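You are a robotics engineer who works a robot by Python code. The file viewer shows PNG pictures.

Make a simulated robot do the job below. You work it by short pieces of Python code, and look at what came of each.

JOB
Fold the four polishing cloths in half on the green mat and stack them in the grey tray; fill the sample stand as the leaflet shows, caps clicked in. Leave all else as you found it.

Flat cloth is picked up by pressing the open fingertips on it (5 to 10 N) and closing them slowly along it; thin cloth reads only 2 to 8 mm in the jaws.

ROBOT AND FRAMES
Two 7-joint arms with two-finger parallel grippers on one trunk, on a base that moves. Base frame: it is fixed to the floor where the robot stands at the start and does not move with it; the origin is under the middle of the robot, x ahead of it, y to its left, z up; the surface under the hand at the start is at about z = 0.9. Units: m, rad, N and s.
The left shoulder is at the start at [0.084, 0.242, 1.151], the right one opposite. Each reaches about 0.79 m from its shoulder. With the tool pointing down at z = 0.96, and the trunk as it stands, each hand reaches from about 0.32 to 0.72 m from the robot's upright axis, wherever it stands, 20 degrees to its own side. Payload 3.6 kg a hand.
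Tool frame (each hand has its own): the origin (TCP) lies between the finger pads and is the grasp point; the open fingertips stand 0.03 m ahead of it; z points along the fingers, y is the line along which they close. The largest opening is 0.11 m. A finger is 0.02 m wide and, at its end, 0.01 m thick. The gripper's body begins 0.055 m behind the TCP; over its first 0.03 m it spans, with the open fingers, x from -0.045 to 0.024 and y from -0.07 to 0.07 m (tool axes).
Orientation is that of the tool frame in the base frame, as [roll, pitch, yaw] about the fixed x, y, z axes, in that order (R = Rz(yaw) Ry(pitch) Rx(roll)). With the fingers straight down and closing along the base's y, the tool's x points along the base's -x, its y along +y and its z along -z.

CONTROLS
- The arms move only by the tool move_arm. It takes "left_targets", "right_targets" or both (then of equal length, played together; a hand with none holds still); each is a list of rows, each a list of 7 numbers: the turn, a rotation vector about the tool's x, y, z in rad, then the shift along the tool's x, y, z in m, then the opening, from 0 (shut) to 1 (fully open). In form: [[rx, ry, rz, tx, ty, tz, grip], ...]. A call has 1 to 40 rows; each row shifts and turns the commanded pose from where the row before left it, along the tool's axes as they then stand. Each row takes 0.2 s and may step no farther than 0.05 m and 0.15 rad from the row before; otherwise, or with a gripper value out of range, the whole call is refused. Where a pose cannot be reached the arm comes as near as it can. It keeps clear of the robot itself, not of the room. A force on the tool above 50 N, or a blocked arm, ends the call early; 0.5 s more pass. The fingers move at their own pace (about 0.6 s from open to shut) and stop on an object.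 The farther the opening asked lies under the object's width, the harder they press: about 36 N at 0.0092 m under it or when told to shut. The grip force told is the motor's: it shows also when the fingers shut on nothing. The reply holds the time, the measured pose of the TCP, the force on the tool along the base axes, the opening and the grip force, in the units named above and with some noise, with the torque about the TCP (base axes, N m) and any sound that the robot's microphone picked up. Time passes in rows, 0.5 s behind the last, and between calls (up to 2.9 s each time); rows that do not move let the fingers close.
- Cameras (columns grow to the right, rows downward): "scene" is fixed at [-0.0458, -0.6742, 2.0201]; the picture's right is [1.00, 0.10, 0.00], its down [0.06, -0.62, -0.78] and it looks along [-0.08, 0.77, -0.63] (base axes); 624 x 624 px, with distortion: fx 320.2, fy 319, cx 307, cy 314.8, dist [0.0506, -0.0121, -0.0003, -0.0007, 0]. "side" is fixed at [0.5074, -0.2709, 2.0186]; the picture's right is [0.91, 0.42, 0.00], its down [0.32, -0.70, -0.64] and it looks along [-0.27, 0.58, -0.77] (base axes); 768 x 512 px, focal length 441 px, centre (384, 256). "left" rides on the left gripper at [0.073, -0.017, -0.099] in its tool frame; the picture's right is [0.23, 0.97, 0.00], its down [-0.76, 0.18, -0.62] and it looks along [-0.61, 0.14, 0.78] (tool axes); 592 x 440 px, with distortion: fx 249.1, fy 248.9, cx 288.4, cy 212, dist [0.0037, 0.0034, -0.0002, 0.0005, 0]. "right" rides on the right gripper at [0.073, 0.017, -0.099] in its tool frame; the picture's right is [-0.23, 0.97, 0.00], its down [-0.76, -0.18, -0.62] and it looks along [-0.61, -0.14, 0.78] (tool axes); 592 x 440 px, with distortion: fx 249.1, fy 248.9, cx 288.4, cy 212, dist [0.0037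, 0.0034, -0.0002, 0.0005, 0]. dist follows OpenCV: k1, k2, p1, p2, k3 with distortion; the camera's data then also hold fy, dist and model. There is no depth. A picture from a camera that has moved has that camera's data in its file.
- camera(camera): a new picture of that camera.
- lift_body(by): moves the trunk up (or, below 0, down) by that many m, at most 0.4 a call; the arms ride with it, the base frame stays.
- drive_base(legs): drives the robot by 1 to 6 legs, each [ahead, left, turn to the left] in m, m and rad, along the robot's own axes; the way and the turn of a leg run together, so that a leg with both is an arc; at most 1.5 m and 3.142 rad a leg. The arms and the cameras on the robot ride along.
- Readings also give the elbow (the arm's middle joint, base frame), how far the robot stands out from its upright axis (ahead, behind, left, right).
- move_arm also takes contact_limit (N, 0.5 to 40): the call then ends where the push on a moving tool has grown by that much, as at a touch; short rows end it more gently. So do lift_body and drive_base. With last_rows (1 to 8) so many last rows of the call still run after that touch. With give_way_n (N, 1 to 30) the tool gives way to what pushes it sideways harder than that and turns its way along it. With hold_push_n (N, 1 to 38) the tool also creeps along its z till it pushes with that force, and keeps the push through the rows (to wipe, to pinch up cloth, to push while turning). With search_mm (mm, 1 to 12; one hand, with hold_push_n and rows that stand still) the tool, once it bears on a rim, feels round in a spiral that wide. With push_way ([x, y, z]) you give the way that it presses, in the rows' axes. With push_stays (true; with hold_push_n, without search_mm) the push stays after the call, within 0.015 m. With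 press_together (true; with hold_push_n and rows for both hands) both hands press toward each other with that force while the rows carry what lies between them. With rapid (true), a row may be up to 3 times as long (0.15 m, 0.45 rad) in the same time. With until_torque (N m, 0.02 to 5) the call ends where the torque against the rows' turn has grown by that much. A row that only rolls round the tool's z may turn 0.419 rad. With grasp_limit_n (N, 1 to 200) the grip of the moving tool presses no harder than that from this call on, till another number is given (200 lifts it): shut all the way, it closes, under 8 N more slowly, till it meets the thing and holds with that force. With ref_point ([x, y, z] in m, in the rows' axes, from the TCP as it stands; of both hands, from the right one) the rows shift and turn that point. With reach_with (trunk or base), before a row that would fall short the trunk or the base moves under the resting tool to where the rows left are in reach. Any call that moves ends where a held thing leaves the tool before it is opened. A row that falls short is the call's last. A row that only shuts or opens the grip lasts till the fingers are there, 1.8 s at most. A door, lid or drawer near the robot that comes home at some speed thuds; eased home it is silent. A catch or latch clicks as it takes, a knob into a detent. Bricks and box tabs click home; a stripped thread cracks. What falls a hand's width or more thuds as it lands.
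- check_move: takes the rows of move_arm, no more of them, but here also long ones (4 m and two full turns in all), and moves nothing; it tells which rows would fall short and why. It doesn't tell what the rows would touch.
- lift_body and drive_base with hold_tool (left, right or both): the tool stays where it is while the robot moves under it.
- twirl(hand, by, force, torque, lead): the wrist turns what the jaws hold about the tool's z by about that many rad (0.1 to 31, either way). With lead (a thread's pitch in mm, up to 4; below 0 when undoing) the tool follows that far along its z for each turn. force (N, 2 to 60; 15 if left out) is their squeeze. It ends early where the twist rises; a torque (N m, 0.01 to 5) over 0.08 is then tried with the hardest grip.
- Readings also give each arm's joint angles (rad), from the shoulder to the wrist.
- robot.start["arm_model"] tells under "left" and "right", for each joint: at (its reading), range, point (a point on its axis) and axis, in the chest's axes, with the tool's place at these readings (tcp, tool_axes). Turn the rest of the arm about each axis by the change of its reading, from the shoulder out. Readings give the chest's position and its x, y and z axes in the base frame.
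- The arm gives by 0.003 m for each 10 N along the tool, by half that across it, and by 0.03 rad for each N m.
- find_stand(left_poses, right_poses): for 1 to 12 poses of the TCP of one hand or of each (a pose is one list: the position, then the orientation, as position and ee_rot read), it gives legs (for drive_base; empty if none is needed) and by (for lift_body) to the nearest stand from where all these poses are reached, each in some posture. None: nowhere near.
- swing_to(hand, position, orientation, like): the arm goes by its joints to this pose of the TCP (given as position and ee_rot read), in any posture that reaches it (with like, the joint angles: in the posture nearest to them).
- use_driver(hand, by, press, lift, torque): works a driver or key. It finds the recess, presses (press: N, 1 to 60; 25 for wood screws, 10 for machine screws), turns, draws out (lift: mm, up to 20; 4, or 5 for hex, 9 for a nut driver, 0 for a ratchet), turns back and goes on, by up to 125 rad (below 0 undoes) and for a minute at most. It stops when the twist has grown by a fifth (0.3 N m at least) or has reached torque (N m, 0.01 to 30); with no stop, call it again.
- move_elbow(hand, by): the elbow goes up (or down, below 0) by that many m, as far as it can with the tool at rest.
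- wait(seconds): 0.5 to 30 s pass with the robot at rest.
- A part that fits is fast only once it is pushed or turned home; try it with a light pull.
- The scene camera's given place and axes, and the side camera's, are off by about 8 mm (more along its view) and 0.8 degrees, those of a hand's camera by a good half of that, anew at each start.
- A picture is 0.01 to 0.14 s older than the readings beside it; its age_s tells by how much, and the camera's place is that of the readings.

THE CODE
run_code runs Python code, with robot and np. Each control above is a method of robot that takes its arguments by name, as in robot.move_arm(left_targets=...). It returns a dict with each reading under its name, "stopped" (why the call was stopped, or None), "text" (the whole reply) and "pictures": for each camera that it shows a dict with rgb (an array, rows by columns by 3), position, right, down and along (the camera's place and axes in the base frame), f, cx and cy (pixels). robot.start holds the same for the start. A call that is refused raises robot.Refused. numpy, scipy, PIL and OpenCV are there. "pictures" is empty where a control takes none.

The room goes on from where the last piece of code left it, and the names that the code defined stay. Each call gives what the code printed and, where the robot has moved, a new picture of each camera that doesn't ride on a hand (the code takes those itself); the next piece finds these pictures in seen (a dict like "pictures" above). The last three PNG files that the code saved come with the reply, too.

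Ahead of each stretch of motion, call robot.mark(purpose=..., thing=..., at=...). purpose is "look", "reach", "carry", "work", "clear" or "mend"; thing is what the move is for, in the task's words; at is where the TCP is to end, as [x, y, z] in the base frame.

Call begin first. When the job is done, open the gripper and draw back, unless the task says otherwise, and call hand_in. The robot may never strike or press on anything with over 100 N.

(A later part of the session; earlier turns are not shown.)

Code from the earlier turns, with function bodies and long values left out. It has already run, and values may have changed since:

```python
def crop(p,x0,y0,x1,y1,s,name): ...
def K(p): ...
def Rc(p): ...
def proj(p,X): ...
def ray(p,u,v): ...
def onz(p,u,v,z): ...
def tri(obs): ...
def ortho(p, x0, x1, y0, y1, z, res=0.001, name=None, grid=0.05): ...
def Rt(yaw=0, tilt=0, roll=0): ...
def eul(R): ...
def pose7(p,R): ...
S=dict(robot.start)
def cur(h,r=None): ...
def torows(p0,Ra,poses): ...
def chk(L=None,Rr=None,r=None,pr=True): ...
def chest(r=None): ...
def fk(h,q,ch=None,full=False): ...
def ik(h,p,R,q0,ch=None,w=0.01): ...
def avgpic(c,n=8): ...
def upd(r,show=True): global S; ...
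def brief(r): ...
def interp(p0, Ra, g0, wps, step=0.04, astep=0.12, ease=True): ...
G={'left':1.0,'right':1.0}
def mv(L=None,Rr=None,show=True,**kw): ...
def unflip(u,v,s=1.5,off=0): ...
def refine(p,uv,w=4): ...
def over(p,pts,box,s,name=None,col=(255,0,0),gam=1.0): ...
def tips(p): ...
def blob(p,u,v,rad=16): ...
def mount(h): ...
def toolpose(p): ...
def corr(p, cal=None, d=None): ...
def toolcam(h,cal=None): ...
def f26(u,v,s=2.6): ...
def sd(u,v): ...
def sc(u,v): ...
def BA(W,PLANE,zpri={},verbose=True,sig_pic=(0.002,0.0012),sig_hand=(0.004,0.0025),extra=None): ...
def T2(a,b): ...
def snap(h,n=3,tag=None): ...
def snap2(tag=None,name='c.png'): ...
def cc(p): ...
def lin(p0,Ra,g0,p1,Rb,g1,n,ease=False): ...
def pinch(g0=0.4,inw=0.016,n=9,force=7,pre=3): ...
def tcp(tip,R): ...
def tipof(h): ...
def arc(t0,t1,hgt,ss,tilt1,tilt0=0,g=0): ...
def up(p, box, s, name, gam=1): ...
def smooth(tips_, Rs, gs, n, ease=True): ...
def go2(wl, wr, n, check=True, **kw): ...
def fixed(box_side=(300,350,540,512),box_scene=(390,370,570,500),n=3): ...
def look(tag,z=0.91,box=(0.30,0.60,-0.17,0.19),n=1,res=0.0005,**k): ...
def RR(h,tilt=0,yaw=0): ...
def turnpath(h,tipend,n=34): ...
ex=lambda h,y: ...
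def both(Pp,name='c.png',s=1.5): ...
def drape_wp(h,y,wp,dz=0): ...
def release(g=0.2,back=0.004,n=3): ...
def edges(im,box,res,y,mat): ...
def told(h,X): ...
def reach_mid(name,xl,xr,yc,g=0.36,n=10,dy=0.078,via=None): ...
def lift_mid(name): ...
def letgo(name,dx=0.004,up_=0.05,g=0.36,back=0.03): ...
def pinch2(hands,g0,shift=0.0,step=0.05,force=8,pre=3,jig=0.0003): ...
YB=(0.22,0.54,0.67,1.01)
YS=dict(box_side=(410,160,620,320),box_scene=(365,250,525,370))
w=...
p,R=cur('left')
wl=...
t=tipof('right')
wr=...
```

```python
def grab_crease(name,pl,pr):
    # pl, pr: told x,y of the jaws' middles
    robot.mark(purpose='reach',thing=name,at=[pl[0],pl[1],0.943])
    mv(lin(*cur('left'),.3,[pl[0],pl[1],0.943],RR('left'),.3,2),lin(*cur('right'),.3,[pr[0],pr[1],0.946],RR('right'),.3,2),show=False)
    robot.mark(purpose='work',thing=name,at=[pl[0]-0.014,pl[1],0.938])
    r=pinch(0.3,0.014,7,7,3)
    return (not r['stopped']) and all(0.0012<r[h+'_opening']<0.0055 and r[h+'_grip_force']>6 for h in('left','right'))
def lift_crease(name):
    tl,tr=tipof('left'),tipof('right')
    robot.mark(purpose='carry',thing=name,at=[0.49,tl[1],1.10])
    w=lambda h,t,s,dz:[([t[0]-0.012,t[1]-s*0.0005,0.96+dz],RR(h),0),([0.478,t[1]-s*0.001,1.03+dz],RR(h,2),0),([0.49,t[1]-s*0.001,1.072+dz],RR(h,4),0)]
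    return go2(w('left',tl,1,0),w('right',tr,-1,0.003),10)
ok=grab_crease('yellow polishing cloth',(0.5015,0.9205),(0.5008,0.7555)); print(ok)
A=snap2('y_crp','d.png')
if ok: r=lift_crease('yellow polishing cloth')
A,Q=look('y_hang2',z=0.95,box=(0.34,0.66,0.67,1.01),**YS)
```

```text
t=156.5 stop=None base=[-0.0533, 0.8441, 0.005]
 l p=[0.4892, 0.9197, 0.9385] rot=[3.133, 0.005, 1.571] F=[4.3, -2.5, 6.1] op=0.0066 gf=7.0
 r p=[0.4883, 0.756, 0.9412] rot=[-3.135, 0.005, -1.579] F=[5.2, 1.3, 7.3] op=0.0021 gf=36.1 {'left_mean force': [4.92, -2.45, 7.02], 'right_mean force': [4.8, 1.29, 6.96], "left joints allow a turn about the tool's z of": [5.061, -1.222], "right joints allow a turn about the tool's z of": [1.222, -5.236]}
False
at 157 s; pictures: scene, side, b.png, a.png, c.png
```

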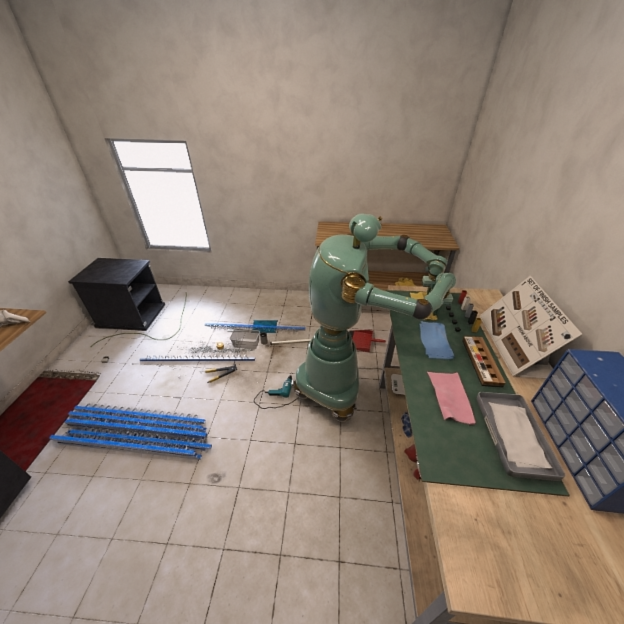

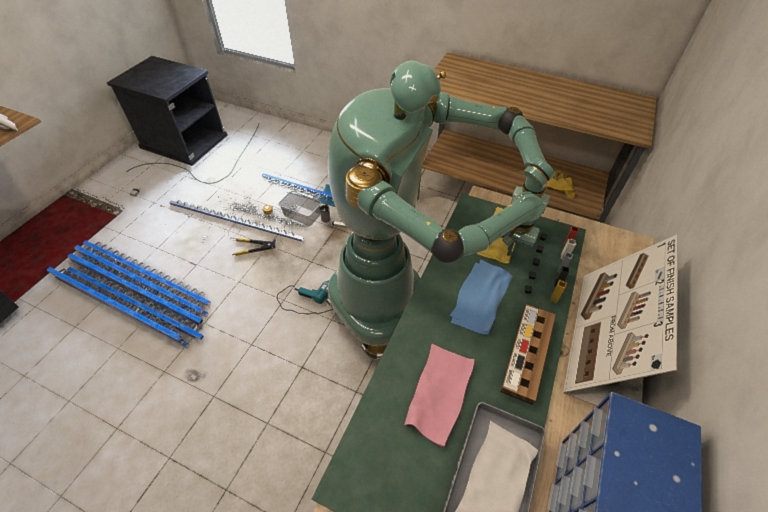

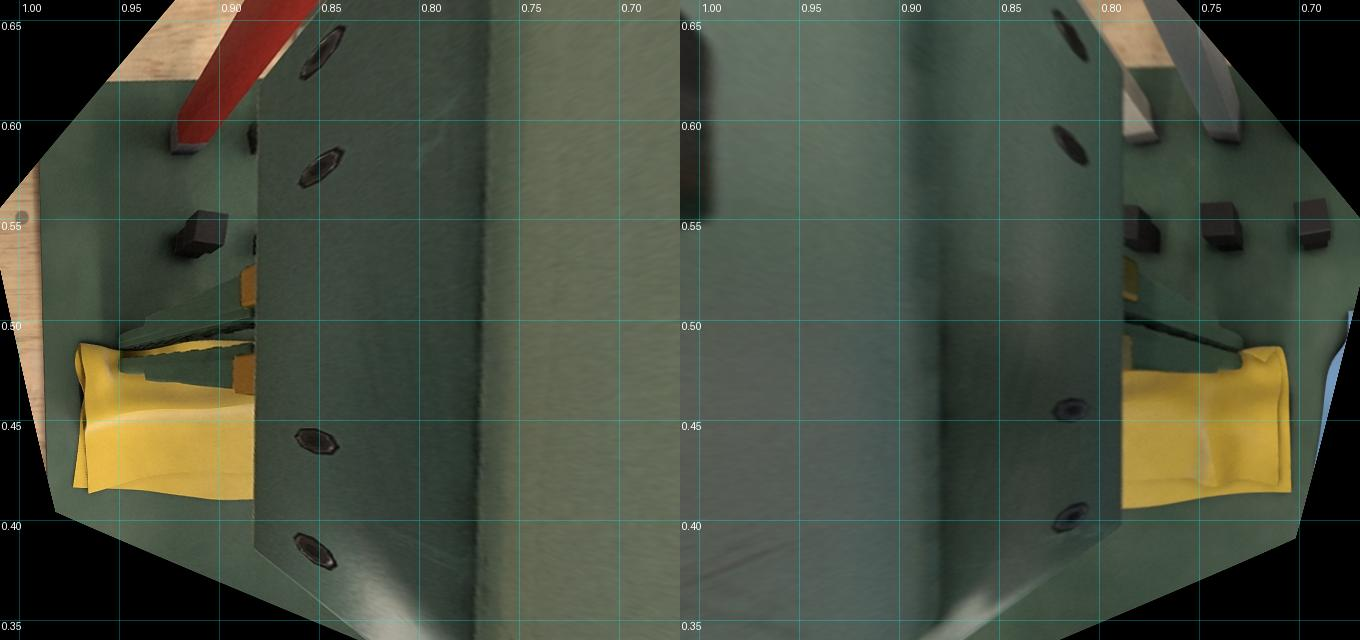

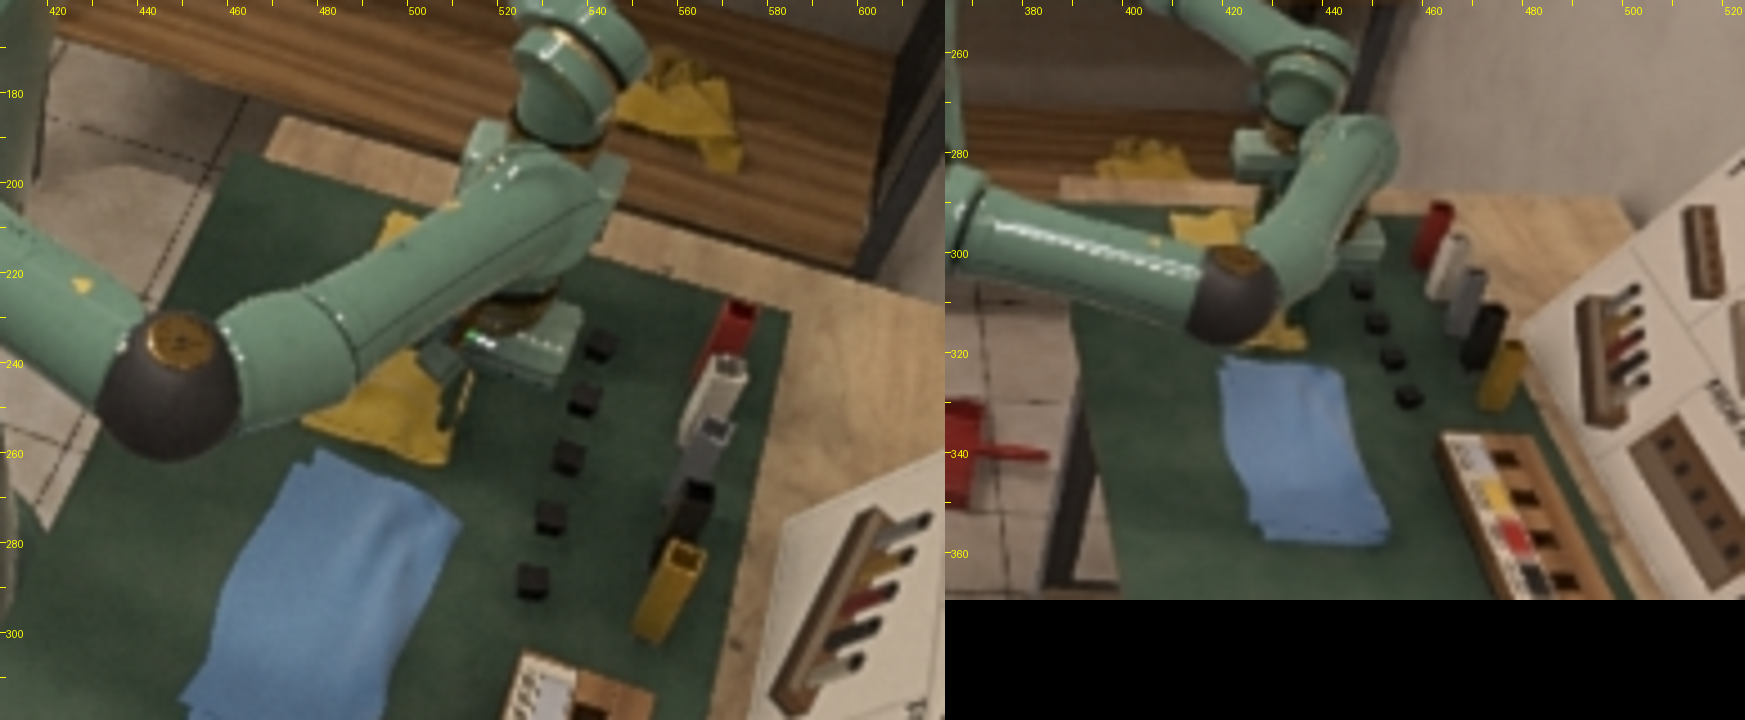

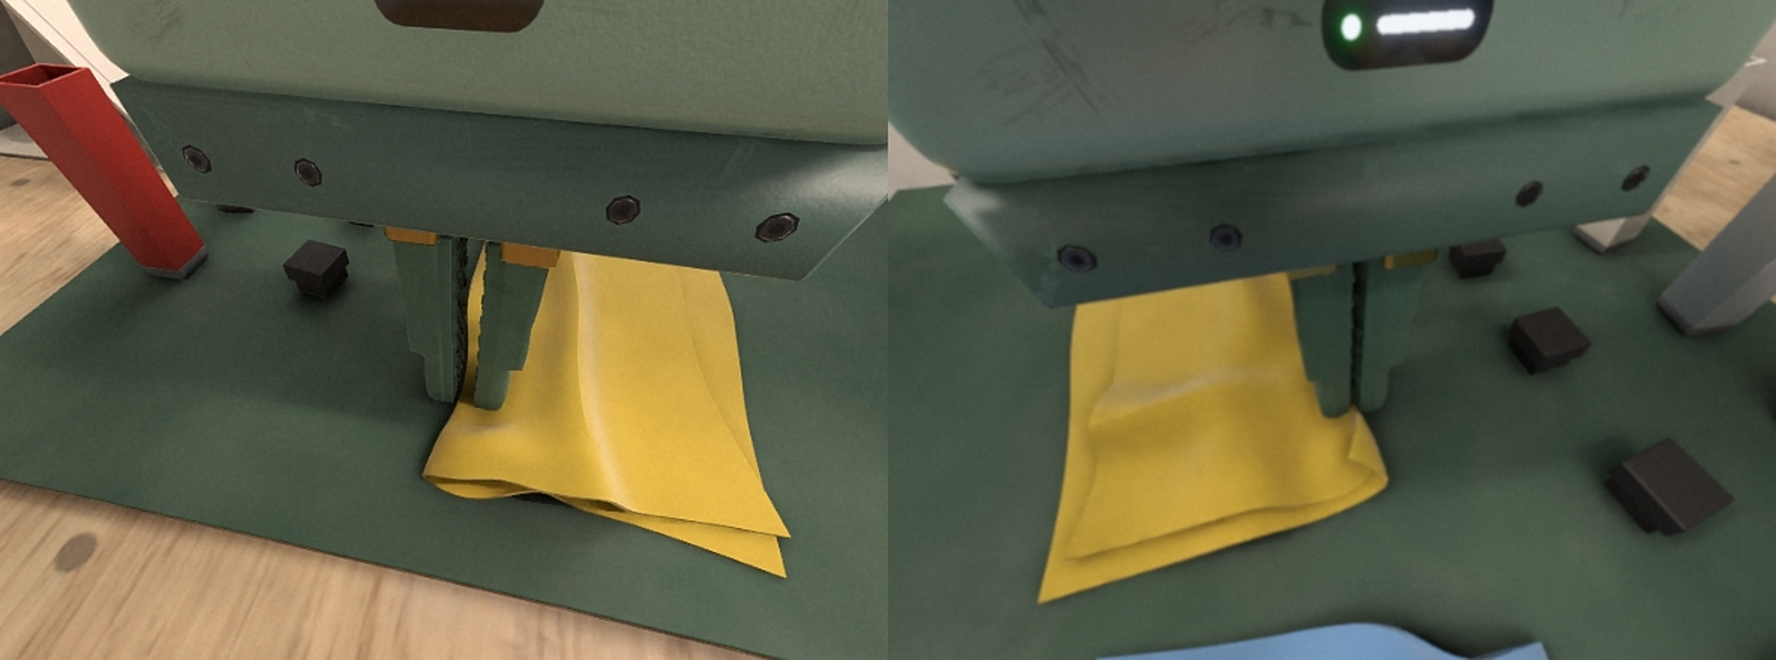

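```python
import inspect
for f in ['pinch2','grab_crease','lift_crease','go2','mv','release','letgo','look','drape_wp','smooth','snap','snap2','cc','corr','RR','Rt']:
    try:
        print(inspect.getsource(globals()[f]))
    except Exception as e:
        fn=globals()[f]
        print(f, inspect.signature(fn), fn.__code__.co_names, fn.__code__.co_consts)
print({k:(v if not isinstance(v,(dict,)) else '...') for k,v in S.items() if k!='pictures'})
print(G)
```

```text
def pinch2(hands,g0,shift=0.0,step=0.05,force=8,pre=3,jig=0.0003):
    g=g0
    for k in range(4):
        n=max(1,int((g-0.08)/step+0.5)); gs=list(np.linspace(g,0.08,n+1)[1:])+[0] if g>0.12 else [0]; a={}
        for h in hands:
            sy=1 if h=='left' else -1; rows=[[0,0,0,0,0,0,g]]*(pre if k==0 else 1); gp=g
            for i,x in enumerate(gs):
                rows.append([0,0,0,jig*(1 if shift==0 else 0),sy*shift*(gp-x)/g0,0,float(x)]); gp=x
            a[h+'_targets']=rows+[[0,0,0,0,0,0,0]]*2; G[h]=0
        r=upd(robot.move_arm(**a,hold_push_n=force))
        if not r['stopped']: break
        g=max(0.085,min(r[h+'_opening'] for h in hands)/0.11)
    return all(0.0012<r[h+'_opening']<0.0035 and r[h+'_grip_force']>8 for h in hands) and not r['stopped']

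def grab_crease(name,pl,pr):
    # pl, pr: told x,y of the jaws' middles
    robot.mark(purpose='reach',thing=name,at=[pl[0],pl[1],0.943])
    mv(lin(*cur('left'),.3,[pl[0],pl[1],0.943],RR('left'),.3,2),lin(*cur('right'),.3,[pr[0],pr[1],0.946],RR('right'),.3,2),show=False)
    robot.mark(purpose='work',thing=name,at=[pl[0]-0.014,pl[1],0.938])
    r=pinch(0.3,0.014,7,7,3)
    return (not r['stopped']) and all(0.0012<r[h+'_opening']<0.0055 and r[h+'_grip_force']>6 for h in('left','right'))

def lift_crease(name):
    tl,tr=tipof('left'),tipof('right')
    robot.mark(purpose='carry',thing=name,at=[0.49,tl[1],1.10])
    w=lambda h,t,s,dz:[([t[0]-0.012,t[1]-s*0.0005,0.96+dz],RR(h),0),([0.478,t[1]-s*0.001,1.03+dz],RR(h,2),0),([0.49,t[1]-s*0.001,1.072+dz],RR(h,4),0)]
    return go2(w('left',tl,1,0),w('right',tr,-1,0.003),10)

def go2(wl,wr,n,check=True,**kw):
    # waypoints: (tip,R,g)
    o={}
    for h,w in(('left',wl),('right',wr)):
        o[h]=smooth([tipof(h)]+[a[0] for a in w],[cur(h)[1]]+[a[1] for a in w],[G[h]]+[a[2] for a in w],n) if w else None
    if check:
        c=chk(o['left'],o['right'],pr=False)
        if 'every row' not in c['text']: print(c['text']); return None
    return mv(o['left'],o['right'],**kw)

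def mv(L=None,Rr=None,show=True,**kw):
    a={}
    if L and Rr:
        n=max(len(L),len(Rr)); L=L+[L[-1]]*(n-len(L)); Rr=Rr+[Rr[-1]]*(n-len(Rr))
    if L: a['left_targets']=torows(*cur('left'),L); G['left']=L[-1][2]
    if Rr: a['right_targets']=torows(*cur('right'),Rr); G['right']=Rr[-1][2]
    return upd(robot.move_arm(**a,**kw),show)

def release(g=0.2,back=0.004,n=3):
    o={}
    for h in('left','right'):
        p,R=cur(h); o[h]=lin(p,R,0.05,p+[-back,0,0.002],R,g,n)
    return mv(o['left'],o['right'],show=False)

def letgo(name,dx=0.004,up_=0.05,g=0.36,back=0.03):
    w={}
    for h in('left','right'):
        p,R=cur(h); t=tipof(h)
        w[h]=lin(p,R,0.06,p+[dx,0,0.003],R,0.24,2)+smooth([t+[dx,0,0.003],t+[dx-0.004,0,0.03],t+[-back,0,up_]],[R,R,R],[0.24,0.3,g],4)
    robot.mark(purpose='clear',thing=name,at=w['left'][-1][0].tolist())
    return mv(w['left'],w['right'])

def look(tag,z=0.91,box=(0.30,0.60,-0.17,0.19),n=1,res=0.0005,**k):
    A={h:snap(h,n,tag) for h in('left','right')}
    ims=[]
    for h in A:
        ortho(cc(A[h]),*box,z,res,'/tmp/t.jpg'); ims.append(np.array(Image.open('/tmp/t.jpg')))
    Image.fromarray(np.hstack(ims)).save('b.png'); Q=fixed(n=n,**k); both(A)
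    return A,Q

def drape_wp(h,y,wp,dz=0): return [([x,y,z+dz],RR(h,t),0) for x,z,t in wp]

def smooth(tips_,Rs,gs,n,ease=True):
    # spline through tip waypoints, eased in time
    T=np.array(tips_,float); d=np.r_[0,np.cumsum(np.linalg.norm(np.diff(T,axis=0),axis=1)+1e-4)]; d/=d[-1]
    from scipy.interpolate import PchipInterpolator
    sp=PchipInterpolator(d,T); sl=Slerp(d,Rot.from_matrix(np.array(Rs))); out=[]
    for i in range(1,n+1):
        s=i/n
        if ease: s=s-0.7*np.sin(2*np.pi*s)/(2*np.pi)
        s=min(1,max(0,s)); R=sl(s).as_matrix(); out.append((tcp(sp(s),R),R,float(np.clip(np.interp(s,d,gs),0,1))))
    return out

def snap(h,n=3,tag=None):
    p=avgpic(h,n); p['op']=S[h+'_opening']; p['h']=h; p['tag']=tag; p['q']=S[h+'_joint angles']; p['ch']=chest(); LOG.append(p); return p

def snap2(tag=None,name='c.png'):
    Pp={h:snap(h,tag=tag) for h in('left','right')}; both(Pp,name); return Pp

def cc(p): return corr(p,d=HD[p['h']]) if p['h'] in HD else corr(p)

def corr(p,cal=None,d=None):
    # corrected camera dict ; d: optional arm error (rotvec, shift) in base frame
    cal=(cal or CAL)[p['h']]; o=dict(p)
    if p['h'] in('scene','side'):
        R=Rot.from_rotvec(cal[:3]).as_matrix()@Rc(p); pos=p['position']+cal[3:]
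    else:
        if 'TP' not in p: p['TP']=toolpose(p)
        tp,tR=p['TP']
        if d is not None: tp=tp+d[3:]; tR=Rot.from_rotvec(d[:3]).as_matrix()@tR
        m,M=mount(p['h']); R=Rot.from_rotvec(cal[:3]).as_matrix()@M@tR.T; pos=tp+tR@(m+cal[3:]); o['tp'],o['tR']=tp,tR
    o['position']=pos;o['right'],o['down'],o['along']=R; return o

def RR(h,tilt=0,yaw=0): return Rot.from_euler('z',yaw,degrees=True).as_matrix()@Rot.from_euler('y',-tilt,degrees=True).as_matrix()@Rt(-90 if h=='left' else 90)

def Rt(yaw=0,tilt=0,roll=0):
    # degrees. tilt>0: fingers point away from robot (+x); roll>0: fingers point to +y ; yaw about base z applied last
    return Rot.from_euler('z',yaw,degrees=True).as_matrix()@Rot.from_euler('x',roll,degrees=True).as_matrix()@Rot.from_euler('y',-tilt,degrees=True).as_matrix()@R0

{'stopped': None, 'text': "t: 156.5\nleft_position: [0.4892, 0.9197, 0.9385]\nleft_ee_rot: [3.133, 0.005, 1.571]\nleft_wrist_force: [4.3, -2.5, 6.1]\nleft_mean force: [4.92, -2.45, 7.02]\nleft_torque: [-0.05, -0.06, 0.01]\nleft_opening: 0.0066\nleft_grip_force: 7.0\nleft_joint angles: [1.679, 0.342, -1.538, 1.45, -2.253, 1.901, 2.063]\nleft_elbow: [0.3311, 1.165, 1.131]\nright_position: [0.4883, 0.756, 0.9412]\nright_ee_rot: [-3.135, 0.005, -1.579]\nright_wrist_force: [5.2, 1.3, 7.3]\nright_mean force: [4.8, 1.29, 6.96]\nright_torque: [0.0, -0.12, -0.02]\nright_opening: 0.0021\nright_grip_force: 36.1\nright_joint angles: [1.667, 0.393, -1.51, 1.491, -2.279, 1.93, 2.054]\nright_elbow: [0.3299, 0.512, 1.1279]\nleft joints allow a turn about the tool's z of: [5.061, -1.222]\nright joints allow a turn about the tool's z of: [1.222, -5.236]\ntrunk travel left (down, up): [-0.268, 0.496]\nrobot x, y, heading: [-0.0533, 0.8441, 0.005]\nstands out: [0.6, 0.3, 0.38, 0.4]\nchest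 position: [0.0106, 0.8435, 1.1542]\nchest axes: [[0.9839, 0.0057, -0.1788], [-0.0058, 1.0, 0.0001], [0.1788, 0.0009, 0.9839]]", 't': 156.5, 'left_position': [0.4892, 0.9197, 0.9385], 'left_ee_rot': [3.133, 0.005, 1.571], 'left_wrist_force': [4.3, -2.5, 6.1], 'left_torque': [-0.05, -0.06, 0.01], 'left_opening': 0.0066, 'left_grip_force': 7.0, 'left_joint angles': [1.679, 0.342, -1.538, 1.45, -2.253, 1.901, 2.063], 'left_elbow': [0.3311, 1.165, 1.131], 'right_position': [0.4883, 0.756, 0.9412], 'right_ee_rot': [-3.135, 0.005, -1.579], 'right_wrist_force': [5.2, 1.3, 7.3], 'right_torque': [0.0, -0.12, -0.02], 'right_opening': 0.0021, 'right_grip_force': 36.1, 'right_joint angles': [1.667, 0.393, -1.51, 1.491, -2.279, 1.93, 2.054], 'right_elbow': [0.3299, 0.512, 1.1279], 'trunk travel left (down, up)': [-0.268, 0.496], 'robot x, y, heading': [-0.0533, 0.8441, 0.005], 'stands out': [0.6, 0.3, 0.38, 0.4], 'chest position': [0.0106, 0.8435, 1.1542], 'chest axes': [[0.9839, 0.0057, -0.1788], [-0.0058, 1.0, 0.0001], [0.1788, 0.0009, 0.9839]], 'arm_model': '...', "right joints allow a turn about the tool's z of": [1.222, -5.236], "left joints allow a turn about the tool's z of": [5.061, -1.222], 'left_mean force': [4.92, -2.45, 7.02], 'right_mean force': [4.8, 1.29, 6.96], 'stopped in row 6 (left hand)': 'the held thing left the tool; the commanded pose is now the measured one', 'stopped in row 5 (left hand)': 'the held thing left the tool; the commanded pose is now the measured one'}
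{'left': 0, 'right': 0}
at 157 s; pictures: none, as the robot has not moved
```

```python
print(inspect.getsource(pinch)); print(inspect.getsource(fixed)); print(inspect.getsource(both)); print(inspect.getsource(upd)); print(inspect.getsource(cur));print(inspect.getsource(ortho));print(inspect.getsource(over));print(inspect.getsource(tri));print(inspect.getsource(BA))
print(YB,YS)
A,Q=look('y_m0',box=(0.34,0.60,0.68,1.0),n=2,box_side=YB,box_scene=YS)
```

```text
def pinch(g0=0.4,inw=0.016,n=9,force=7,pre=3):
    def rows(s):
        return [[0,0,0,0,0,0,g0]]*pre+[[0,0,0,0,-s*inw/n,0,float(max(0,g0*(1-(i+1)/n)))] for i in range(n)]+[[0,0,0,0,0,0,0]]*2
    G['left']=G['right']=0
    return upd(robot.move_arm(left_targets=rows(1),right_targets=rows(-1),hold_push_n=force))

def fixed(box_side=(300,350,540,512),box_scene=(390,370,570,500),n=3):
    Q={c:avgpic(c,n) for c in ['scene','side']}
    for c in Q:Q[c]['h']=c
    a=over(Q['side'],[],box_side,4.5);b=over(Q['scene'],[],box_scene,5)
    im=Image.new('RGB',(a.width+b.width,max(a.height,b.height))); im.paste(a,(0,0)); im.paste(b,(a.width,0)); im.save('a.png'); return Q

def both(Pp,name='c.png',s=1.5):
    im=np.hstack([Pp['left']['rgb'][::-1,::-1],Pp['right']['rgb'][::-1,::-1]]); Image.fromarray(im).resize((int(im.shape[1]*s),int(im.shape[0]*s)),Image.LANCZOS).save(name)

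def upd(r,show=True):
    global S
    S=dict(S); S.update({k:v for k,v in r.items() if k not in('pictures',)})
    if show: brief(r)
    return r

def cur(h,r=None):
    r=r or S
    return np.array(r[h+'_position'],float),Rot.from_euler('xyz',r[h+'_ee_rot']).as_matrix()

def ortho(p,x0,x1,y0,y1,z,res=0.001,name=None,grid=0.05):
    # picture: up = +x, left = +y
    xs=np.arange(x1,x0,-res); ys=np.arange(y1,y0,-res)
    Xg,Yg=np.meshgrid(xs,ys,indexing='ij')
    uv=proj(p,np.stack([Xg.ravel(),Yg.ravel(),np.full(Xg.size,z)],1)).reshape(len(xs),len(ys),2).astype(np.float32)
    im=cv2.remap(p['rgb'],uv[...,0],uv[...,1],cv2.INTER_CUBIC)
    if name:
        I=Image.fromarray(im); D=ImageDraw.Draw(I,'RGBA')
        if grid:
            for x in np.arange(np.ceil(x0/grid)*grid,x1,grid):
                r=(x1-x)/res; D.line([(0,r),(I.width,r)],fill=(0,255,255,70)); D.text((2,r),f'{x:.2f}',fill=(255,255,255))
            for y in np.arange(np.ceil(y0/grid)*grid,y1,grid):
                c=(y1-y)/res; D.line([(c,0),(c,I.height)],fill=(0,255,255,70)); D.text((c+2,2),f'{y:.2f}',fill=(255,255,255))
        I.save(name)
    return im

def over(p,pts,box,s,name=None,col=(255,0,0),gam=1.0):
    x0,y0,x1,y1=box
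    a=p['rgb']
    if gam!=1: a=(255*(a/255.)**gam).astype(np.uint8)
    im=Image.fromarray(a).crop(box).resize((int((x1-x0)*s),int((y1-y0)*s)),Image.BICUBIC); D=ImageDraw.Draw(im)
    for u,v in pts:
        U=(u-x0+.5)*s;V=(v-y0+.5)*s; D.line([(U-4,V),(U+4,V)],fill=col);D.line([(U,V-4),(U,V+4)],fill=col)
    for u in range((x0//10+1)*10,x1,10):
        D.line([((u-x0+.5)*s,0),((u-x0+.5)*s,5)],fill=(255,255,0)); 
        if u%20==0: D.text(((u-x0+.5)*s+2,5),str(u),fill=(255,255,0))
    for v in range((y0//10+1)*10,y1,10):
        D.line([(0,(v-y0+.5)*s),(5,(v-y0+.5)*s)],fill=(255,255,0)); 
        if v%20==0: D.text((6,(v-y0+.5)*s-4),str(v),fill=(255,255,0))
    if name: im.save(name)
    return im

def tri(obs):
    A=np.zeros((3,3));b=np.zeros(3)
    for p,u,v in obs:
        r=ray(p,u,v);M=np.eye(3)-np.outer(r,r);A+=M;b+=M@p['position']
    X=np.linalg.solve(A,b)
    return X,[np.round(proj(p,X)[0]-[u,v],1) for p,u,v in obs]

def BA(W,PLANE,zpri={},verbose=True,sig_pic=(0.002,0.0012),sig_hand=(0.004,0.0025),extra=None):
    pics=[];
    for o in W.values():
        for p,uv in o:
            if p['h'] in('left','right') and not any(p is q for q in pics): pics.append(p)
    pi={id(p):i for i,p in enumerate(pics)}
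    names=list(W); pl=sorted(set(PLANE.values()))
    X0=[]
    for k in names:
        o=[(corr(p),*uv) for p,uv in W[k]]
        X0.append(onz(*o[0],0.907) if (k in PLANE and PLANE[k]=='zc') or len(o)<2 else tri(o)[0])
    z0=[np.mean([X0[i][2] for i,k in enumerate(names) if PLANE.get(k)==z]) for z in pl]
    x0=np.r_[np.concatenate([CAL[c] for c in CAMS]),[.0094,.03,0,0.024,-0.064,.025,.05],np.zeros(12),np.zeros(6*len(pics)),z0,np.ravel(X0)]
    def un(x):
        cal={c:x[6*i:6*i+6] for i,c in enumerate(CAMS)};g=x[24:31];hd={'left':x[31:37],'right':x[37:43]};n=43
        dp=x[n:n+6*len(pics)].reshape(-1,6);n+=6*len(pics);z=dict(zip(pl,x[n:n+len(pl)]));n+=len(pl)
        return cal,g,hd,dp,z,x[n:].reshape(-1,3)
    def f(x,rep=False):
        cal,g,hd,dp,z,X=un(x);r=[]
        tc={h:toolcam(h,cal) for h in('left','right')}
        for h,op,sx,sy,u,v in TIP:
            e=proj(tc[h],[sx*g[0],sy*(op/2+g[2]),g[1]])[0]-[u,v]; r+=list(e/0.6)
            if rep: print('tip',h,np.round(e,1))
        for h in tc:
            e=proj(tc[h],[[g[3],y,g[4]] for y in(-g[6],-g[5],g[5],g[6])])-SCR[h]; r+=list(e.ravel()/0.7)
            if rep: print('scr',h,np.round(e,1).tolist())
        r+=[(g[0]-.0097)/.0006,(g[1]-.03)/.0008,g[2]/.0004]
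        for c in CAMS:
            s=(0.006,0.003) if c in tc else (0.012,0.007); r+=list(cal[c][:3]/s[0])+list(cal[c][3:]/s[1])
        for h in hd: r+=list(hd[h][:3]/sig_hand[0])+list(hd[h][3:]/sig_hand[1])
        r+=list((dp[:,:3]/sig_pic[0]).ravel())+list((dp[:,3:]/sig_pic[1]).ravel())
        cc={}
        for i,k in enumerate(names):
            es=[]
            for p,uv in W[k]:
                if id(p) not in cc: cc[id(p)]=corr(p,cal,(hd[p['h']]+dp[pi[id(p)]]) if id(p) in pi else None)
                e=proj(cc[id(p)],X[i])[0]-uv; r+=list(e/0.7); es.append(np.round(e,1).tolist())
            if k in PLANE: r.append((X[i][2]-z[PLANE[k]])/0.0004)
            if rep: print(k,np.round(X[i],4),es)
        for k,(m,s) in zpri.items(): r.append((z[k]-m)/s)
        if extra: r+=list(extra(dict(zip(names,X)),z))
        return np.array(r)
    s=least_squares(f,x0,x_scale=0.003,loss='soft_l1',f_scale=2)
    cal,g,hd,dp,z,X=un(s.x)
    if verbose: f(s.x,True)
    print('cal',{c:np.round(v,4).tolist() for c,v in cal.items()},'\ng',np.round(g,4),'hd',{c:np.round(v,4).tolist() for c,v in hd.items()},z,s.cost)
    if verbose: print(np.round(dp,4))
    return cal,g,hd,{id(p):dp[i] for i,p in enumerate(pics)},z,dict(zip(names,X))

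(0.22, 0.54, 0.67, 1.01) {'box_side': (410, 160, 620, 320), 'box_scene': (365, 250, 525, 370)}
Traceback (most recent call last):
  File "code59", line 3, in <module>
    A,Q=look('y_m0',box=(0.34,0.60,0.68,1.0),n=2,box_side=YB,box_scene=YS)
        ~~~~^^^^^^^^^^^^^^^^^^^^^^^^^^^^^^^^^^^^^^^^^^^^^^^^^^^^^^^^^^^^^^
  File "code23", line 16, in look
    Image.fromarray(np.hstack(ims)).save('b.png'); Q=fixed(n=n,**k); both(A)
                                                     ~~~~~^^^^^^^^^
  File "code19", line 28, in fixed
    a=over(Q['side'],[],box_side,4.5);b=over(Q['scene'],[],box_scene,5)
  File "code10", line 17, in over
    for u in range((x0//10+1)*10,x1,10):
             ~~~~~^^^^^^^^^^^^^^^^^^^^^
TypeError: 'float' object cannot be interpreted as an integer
at 157 s; pictures: b.png
```

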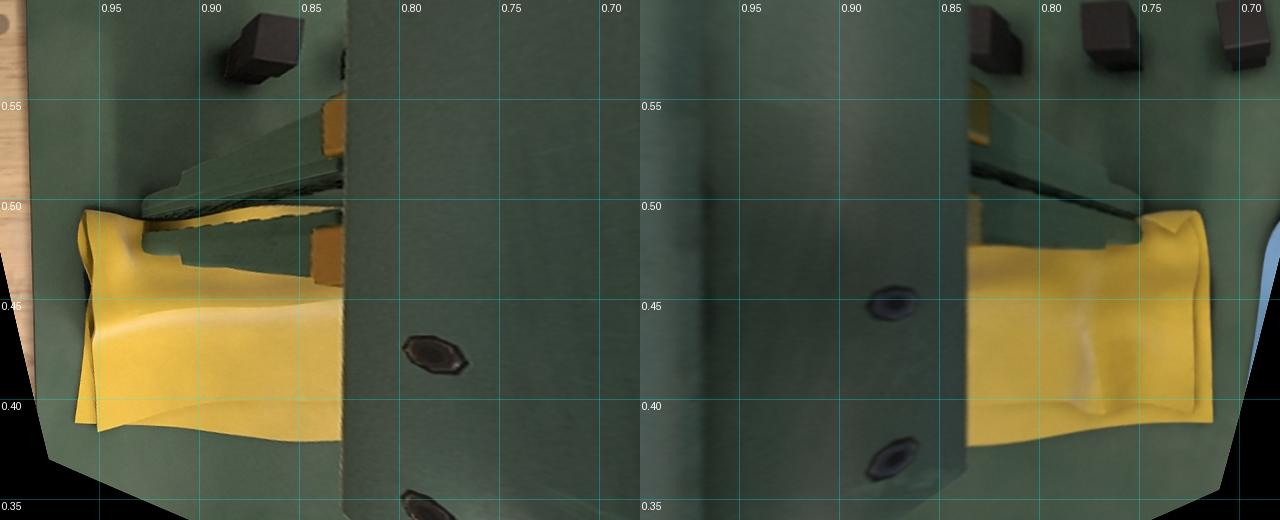

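```python
A,Q=look('y_m0',box=YB,n=2,**YS)
over(A['left'],[],(180,130,420,330),4,'b.png')
```

```text
at 157 s; pictures: a.png, c.png, b.png
```

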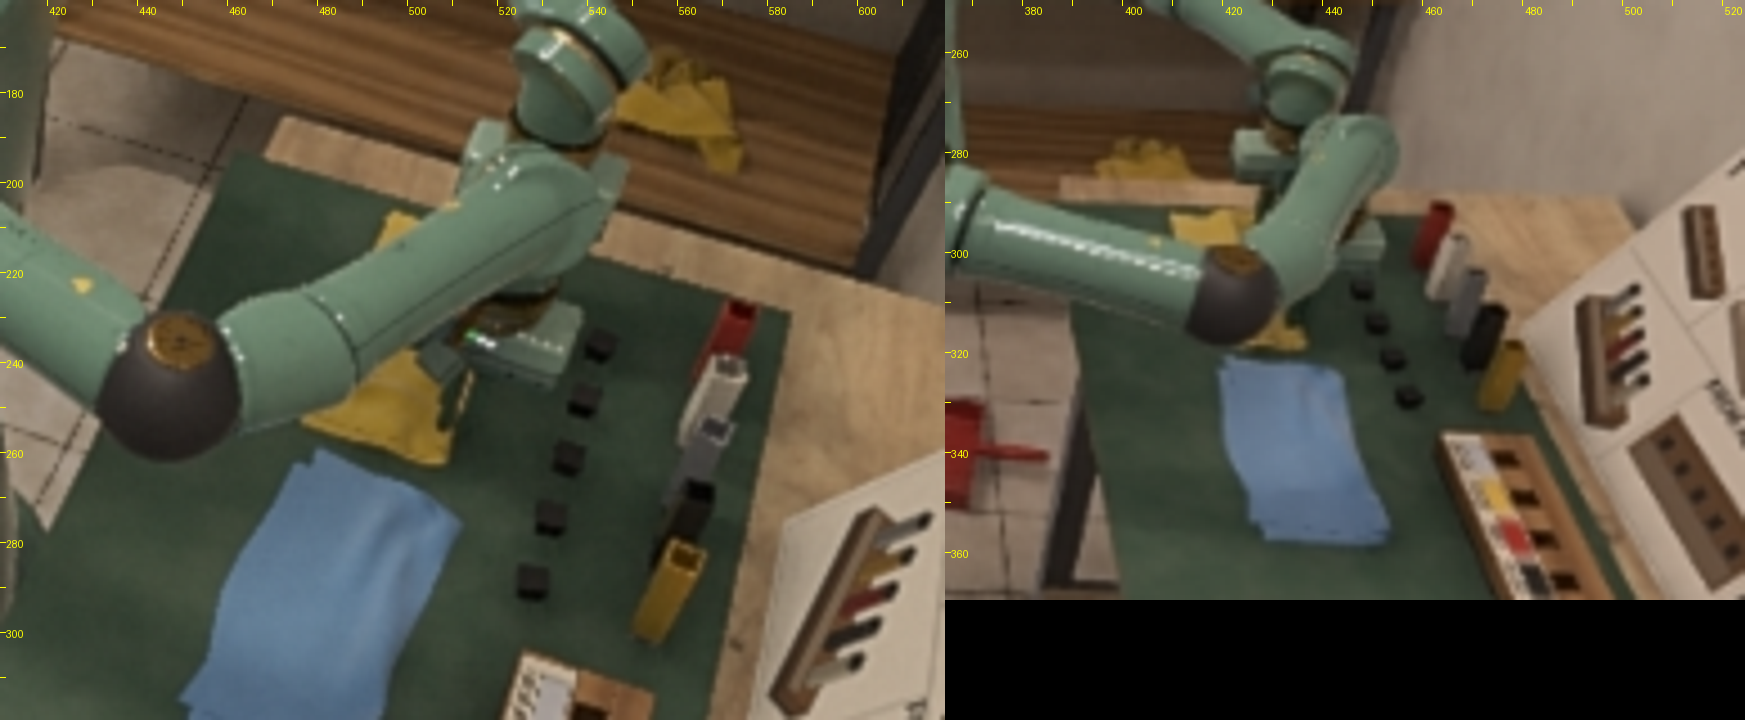

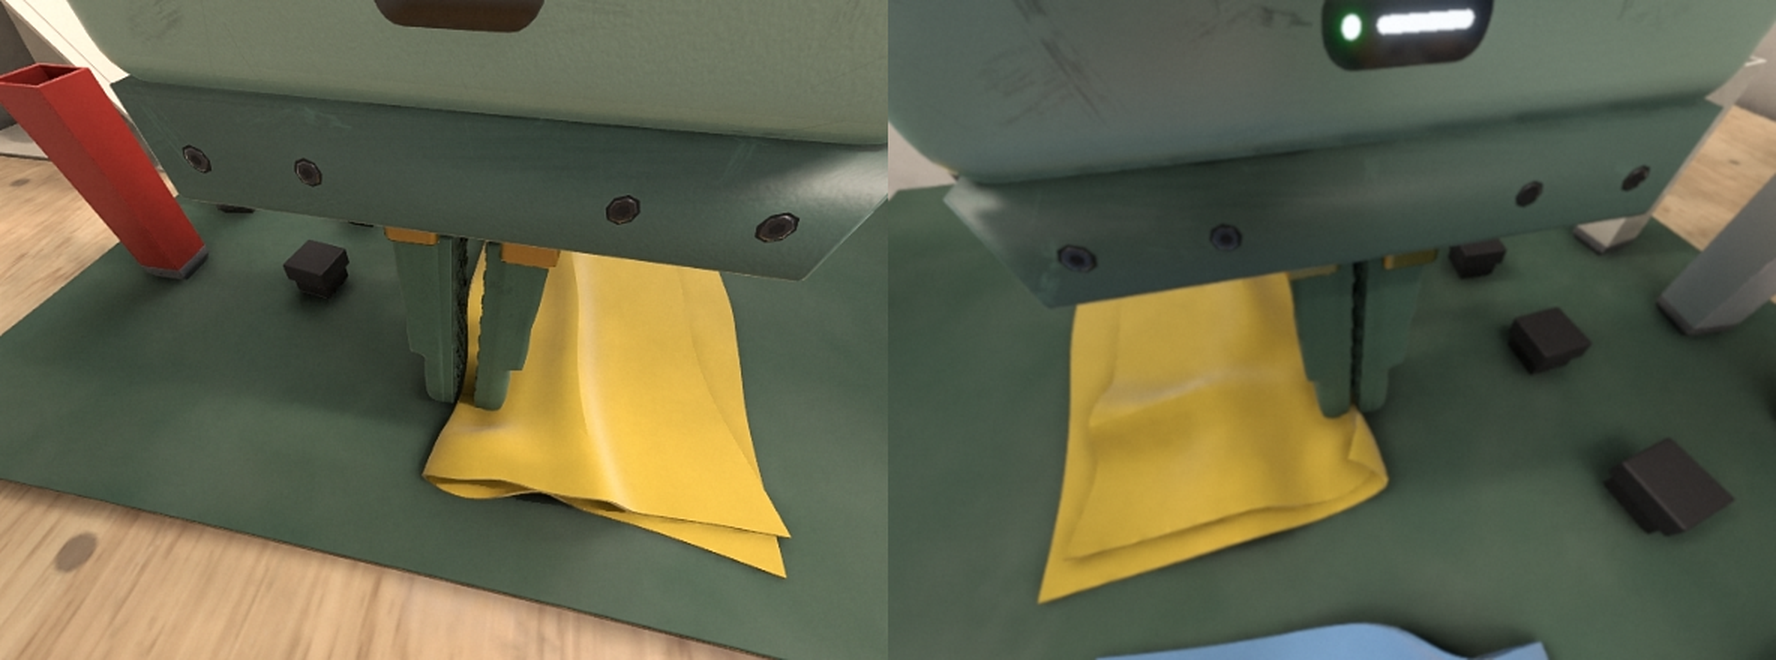

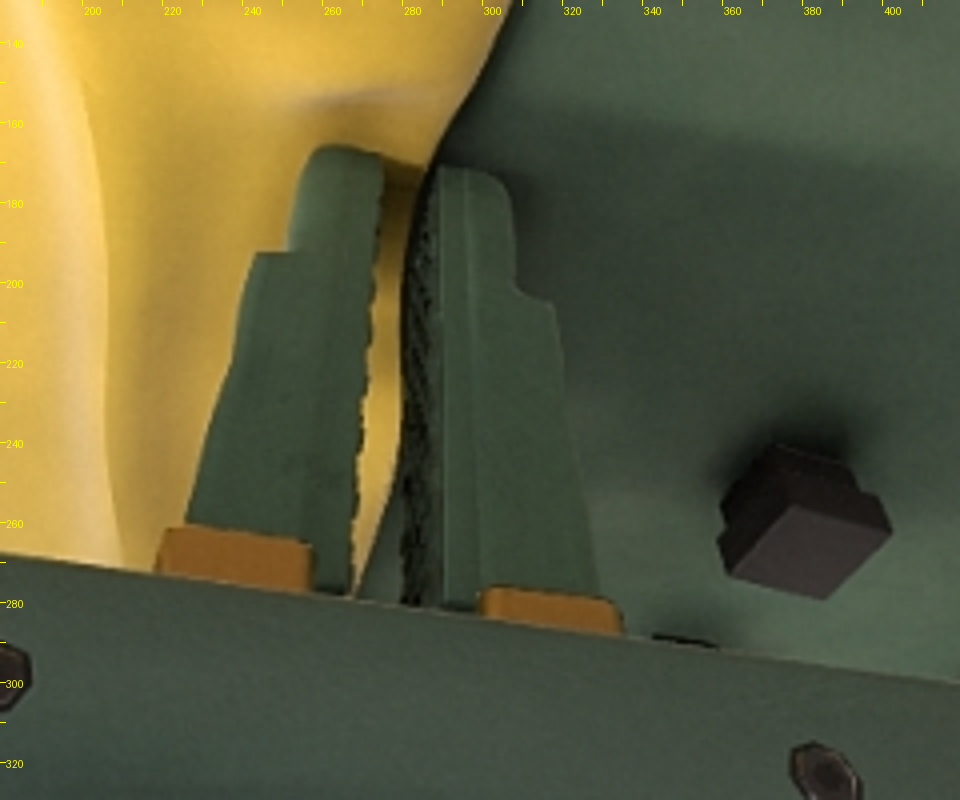

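```python
robot.mark(purpose='work',thing='yellow polishing cloth',at=[0.489,0.92,0.938])
r=upd(robot.move_arm(left_targets=[[0,0,0,0,0,0,0.085]]+[[0,0,0,0,0,0,0]]*3,hold_push_n=7))
print(r['left_opening'],r['left_grip_force'],r['right_opening'],r['stopped'])
A,Q=look('y_m1',box=YB,n=1,**YS)
```

```text
t=162.3 stop=None base=[-0.0533, 0.8441, 0.005]
 l p=[0.4868, 0.92, 0.9377] rot=[3.14, 0.0, 1.571] F=[-1.4, -0.1, 7.9] op=0.0 gf=1.0
 r p=[0.4876, 0.756, 0.9413] rot=[-3.135, 0.005, -1.581] F=[4.2, 0.8, 6.3] op=0.0021 gf=35.6 {'left_mean force': [-0.92, -1.45, 6.84], 'right_mean force': [4.35, 1.12, 6.61], "left joints allow a turn about the tool's z of": [5.061, -1.222]}
0.0 1.0 0.0021 None
at 162 s; pictures: scene, side, b.png, a.png, c.png
```

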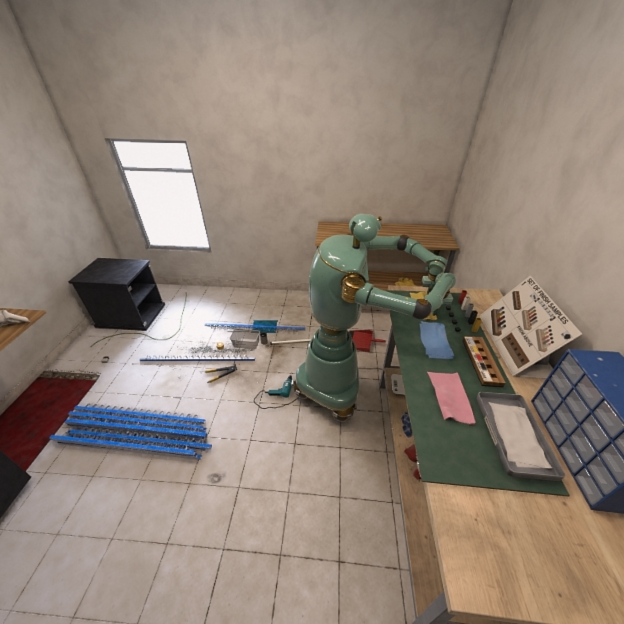

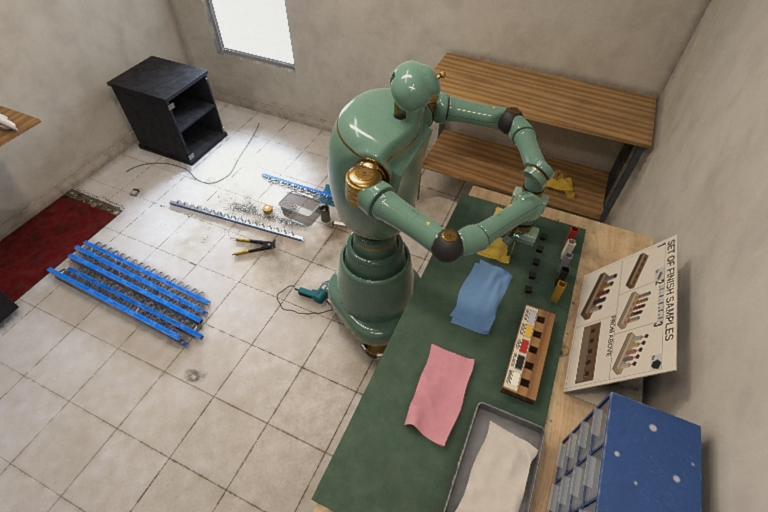

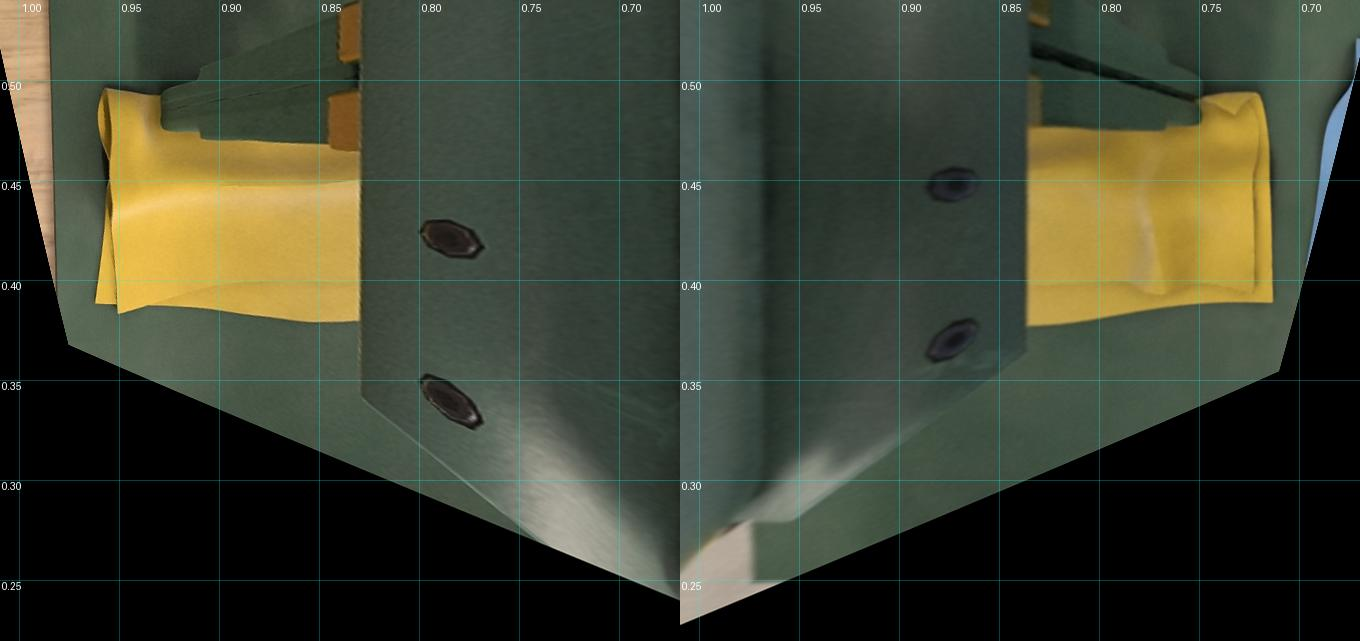

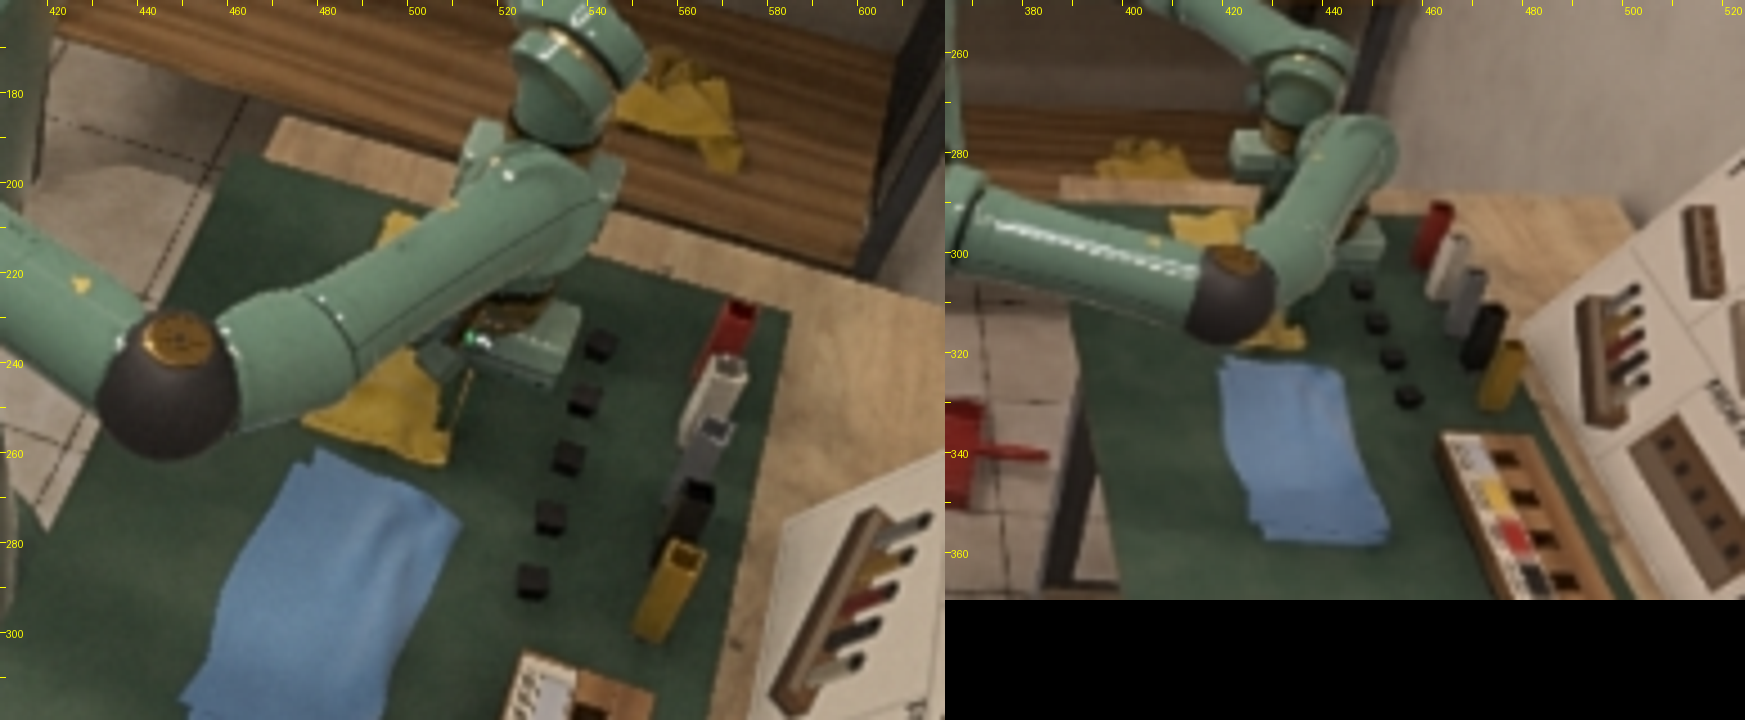

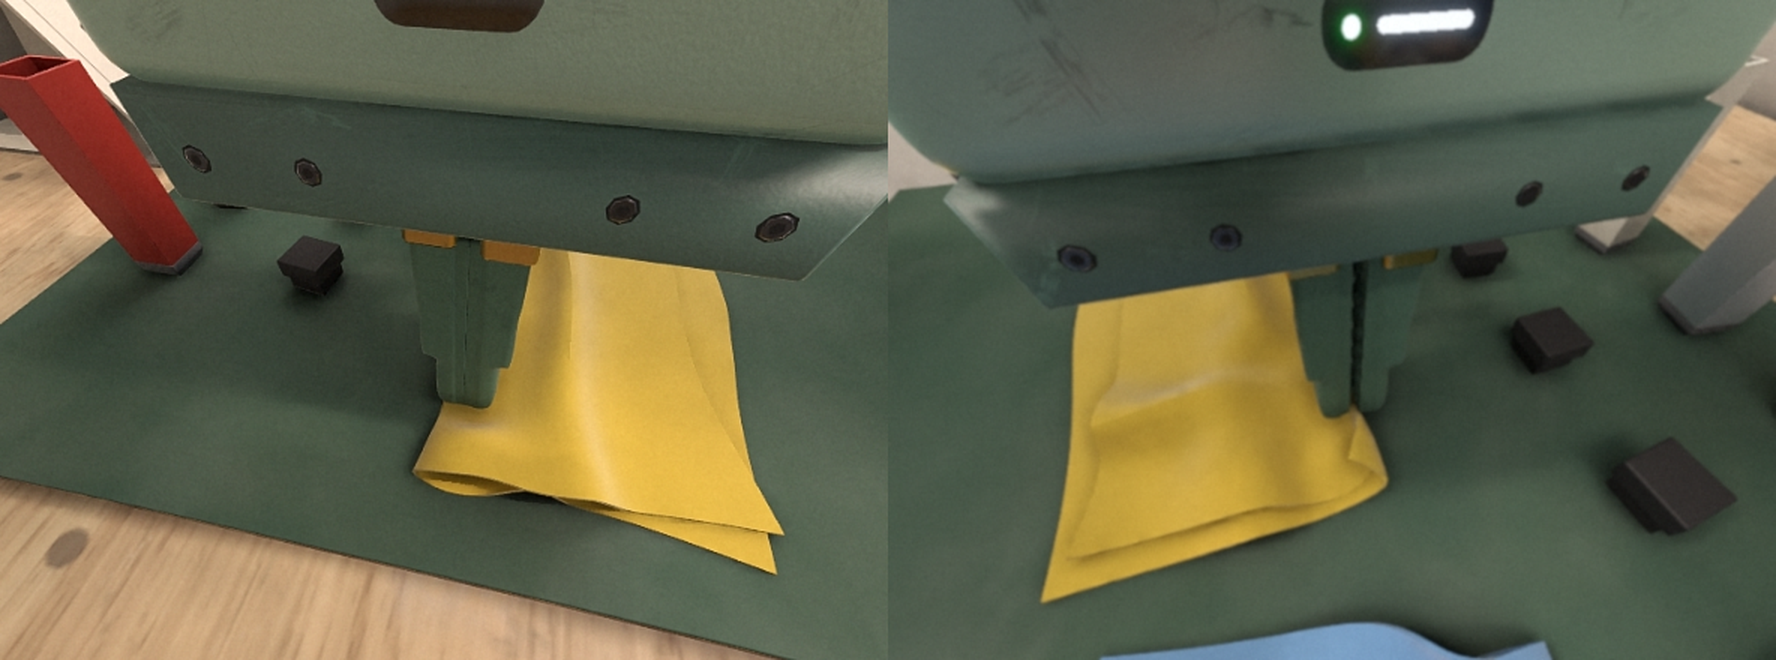

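```python
robot.mark(purpose='mend',thing='yellow polishing cloth',at=[0.486,0.92,0.943])
R=RR('left')
mv([(np.array([0.4868,0.92,0.947]),R,0.0),(np.array([0.486,0.92,0.955]),R,0.2),(np.array([0.4855,0.92,0.953]),R,0.34),(np.array([0.485,0.92,0.944]),R,0.34)],None)
A,Q=look('y_m2',box=YB,n=1,**YS)
```

```text
t=164.1 stop=None base=[-0.0533, 0.8441, 0.005]
 l p=[0.4859, 0.9212, 0.9406] rot=[-3.141, -0.002, 1.572] F=[0.0, 0.1, 0.2] op=0.0374 gf=0.0
 r p=[0.4877, 0.756, 0.9412] rot=[-3.138, 0.005, -1.582] F=[3.1, 0.0, 7.3] op=0.0021 gf=36.1 {"left joints allow a turn about the tool's z of": [5.061, -1.222]}
at 164 s; pictures: scene, side, b.png, a.png, c.png
```

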